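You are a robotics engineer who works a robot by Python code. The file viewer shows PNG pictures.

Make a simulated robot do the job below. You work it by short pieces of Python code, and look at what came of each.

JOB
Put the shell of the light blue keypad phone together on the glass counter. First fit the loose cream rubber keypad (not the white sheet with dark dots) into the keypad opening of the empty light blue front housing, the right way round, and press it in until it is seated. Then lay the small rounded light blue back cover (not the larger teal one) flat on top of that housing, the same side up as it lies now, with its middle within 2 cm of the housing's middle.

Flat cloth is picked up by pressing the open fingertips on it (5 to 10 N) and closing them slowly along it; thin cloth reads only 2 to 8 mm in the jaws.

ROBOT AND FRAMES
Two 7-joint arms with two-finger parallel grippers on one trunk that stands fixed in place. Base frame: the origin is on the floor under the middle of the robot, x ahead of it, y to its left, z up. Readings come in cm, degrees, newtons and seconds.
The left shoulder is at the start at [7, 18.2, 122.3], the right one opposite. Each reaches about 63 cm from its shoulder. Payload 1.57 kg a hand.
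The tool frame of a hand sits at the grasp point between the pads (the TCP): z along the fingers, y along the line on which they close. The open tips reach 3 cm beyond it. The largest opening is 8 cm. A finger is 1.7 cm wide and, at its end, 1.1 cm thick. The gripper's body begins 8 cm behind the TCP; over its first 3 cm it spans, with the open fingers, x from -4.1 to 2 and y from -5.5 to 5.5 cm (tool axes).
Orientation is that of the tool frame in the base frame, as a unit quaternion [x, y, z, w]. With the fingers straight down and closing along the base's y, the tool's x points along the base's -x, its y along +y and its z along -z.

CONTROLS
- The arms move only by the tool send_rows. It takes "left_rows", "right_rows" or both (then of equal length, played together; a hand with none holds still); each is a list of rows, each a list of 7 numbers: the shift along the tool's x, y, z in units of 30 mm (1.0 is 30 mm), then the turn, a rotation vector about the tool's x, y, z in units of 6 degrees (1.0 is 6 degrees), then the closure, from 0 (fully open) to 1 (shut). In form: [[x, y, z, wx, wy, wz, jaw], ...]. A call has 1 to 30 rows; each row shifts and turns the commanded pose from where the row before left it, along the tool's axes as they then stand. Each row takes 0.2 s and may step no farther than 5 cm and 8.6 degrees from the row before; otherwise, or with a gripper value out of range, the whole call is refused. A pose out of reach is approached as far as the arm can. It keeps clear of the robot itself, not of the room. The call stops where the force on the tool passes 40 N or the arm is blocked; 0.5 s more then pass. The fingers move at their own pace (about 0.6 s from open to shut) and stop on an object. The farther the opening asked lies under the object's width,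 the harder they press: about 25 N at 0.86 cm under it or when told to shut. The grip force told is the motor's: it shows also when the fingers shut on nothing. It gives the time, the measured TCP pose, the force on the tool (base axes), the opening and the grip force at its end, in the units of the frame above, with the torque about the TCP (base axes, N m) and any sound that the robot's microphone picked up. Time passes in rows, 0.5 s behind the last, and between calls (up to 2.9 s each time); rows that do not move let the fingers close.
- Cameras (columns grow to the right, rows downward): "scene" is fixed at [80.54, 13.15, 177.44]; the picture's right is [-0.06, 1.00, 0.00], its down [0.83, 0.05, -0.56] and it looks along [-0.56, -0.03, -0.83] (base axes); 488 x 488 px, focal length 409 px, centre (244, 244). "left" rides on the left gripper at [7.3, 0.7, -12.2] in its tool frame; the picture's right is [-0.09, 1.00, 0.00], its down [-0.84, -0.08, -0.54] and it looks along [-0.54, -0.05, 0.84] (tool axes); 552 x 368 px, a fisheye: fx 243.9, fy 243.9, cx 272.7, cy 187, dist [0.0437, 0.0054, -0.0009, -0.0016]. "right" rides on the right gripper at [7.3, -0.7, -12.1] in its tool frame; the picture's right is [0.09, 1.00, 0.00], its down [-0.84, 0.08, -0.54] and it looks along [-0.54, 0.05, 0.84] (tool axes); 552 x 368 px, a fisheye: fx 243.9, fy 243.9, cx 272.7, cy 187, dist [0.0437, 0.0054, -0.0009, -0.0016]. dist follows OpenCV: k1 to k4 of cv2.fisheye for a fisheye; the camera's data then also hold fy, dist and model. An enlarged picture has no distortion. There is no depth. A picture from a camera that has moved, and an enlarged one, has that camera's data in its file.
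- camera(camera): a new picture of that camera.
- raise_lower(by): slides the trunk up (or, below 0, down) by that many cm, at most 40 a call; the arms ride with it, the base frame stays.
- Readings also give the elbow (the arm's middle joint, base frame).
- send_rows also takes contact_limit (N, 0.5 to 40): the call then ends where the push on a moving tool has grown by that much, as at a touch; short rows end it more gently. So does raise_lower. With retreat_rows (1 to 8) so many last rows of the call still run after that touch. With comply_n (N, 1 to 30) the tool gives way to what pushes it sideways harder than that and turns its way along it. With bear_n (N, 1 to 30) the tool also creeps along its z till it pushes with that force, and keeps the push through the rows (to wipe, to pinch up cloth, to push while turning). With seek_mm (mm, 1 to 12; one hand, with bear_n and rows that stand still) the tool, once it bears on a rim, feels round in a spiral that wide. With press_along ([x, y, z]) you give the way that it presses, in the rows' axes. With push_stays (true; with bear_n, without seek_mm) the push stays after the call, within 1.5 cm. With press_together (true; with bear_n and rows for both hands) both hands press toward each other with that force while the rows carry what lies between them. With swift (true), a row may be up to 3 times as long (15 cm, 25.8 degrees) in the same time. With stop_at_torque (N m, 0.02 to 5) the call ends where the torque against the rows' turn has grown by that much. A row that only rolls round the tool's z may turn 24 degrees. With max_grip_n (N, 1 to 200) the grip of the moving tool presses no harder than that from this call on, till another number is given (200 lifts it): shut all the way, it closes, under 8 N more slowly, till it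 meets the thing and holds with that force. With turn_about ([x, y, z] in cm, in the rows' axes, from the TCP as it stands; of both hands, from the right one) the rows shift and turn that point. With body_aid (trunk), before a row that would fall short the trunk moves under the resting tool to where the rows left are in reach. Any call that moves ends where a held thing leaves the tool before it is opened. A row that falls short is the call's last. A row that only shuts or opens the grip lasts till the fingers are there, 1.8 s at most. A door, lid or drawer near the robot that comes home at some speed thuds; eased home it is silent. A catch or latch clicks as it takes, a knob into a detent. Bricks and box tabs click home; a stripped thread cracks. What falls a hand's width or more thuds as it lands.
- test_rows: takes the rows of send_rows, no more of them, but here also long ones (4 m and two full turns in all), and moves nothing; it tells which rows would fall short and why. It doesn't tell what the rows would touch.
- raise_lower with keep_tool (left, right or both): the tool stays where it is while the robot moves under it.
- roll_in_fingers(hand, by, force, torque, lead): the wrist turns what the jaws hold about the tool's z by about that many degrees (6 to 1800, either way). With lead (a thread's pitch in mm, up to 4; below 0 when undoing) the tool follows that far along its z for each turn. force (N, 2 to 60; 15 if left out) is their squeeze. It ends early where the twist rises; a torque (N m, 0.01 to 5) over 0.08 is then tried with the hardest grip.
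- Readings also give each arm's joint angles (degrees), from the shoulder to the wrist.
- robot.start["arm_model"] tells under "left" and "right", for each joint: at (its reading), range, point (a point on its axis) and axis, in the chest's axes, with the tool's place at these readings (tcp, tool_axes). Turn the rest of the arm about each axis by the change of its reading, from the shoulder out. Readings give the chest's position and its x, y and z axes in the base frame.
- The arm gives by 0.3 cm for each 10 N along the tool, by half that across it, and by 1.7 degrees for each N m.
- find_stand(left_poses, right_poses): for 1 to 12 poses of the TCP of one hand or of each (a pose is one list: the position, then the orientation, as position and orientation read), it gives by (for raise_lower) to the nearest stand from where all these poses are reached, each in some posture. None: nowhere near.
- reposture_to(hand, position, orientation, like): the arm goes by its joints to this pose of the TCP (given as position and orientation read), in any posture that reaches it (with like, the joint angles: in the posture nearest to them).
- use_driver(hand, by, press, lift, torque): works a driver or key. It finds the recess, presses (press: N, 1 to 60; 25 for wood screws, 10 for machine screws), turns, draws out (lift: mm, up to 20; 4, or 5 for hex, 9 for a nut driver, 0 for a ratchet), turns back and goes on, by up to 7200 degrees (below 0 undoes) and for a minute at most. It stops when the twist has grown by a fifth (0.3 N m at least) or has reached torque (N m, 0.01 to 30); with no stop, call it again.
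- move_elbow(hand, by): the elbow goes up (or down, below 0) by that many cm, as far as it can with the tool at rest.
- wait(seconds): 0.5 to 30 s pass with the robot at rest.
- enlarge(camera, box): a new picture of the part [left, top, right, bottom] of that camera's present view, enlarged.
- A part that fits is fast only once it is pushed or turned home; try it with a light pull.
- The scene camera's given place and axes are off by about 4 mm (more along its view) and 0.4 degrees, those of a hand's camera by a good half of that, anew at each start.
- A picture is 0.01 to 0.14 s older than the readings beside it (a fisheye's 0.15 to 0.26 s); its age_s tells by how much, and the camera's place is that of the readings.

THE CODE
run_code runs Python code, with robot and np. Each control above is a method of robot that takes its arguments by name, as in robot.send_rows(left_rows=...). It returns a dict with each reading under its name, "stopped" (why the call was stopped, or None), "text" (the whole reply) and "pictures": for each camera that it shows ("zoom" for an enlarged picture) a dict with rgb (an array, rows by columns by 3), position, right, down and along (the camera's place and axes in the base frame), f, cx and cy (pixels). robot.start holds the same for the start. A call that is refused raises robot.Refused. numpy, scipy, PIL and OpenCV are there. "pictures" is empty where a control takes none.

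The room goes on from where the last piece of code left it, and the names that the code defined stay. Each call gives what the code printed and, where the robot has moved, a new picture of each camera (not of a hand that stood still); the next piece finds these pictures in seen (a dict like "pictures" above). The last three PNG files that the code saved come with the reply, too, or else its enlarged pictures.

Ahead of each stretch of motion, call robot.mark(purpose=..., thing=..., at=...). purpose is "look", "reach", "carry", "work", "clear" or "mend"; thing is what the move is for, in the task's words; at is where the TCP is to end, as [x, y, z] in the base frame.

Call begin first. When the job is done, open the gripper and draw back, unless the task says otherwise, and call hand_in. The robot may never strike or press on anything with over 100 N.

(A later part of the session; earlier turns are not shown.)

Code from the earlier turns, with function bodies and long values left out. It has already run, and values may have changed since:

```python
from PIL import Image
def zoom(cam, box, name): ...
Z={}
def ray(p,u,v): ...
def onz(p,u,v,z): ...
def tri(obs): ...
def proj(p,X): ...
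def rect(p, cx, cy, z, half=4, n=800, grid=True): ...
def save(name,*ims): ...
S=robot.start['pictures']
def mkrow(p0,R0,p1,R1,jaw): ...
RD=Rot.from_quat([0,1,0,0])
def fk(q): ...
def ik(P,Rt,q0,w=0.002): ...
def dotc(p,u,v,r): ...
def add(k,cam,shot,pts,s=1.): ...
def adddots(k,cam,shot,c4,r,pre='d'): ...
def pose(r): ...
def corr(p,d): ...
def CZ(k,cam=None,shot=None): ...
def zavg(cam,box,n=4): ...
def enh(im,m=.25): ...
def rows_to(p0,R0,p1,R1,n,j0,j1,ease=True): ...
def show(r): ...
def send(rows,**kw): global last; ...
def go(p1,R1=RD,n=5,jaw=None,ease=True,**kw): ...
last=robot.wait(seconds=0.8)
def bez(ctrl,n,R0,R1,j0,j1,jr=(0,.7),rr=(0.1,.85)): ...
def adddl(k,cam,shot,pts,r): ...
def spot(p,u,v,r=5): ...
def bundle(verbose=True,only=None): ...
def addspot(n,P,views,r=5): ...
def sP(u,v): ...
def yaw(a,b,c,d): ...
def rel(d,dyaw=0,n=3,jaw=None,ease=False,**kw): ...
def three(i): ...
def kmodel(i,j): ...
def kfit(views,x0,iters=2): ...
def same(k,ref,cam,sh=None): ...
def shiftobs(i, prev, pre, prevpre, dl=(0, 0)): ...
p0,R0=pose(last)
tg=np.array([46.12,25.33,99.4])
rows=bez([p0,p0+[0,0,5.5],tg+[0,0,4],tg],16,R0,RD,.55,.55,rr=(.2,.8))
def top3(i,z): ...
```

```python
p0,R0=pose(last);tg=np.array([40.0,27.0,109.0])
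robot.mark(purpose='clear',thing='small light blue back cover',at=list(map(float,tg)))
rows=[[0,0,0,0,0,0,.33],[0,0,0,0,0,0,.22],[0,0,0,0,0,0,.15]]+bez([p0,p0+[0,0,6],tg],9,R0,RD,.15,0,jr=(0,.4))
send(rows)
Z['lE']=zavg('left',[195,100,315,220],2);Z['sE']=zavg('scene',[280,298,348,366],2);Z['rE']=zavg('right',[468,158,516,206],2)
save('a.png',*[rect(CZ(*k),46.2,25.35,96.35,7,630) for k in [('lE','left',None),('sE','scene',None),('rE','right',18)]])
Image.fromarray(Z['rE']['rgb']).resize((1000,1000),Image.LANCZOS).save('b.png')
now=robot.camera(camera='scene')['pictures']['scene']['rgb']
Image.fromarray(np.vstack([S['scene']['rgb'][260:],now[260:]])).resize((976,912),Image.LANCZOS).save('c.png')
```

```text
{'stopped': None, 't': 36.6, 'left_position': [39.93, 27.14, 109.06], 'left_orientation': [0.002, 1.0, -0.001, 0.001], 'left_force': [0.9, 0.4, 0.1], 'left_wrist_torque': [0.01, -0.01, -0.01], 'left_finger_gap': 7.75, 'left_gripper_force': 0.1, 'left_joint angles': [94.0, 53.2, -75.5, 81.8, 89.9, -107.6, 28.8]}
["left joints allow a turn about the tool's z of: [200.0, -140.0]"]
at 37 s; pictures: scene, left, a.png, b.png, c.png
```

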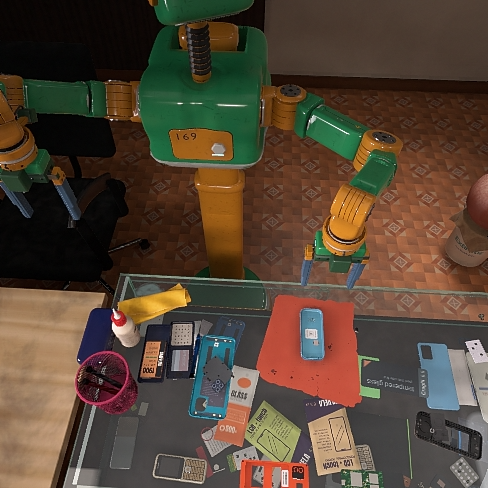

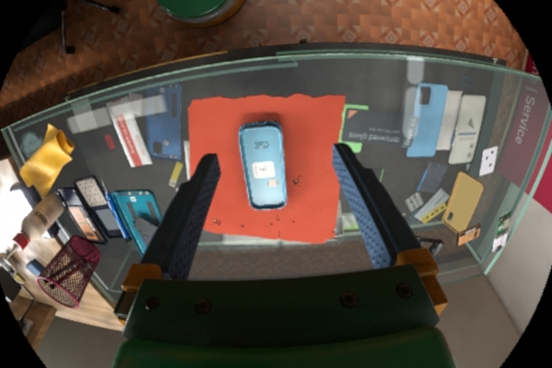

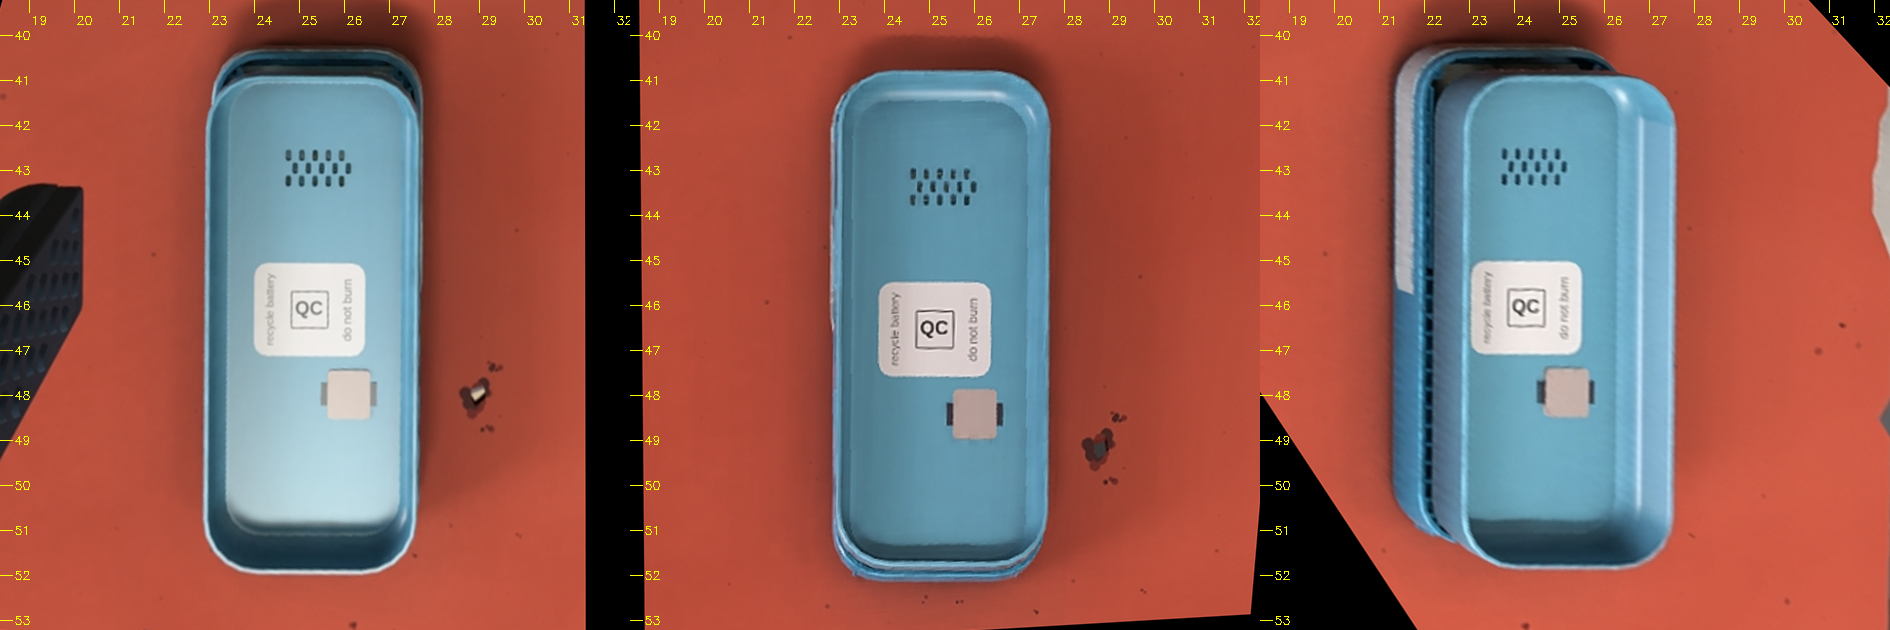

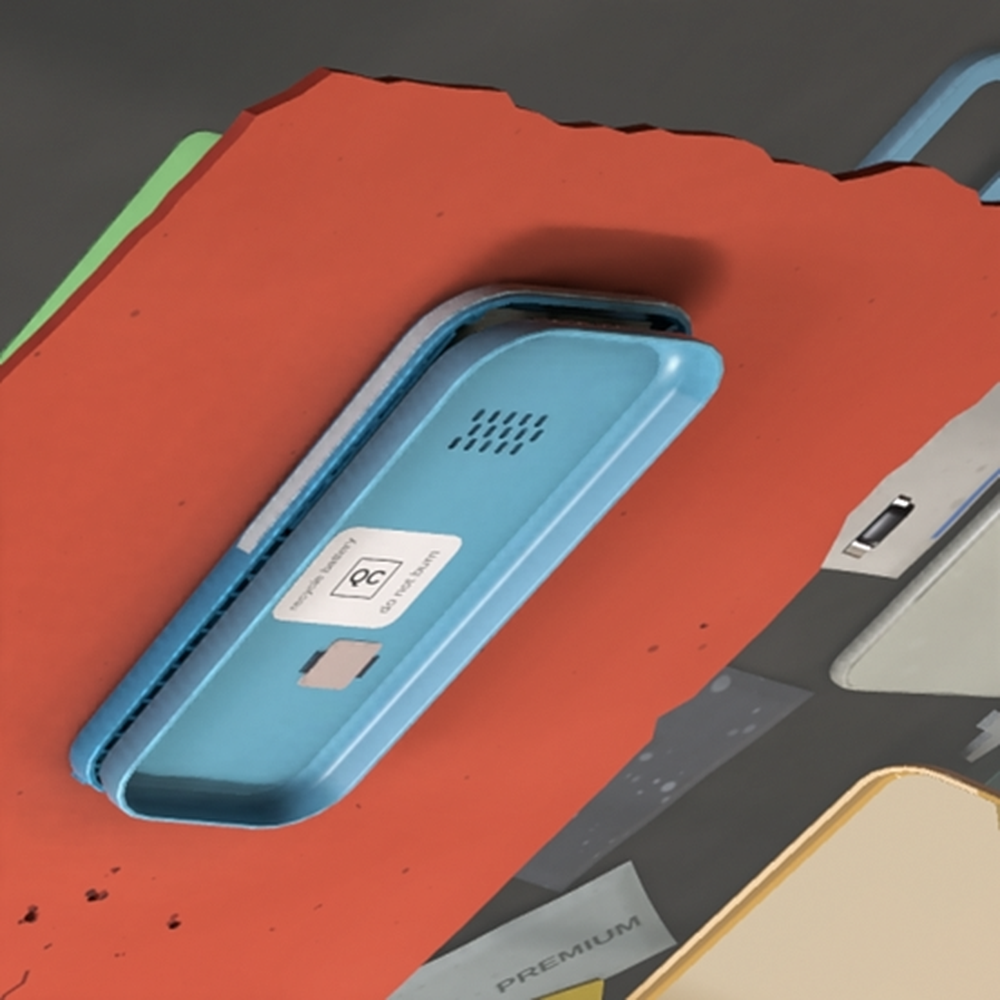

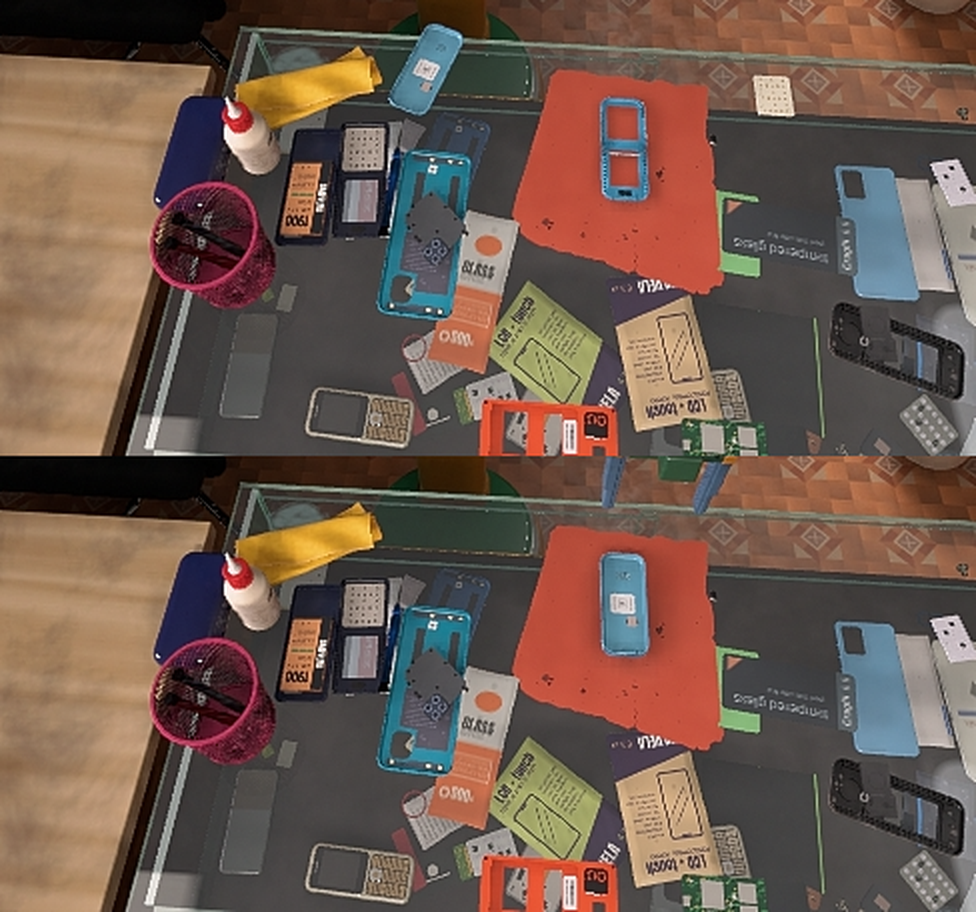

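Request:
hand_in()

```text
Handed in.
```

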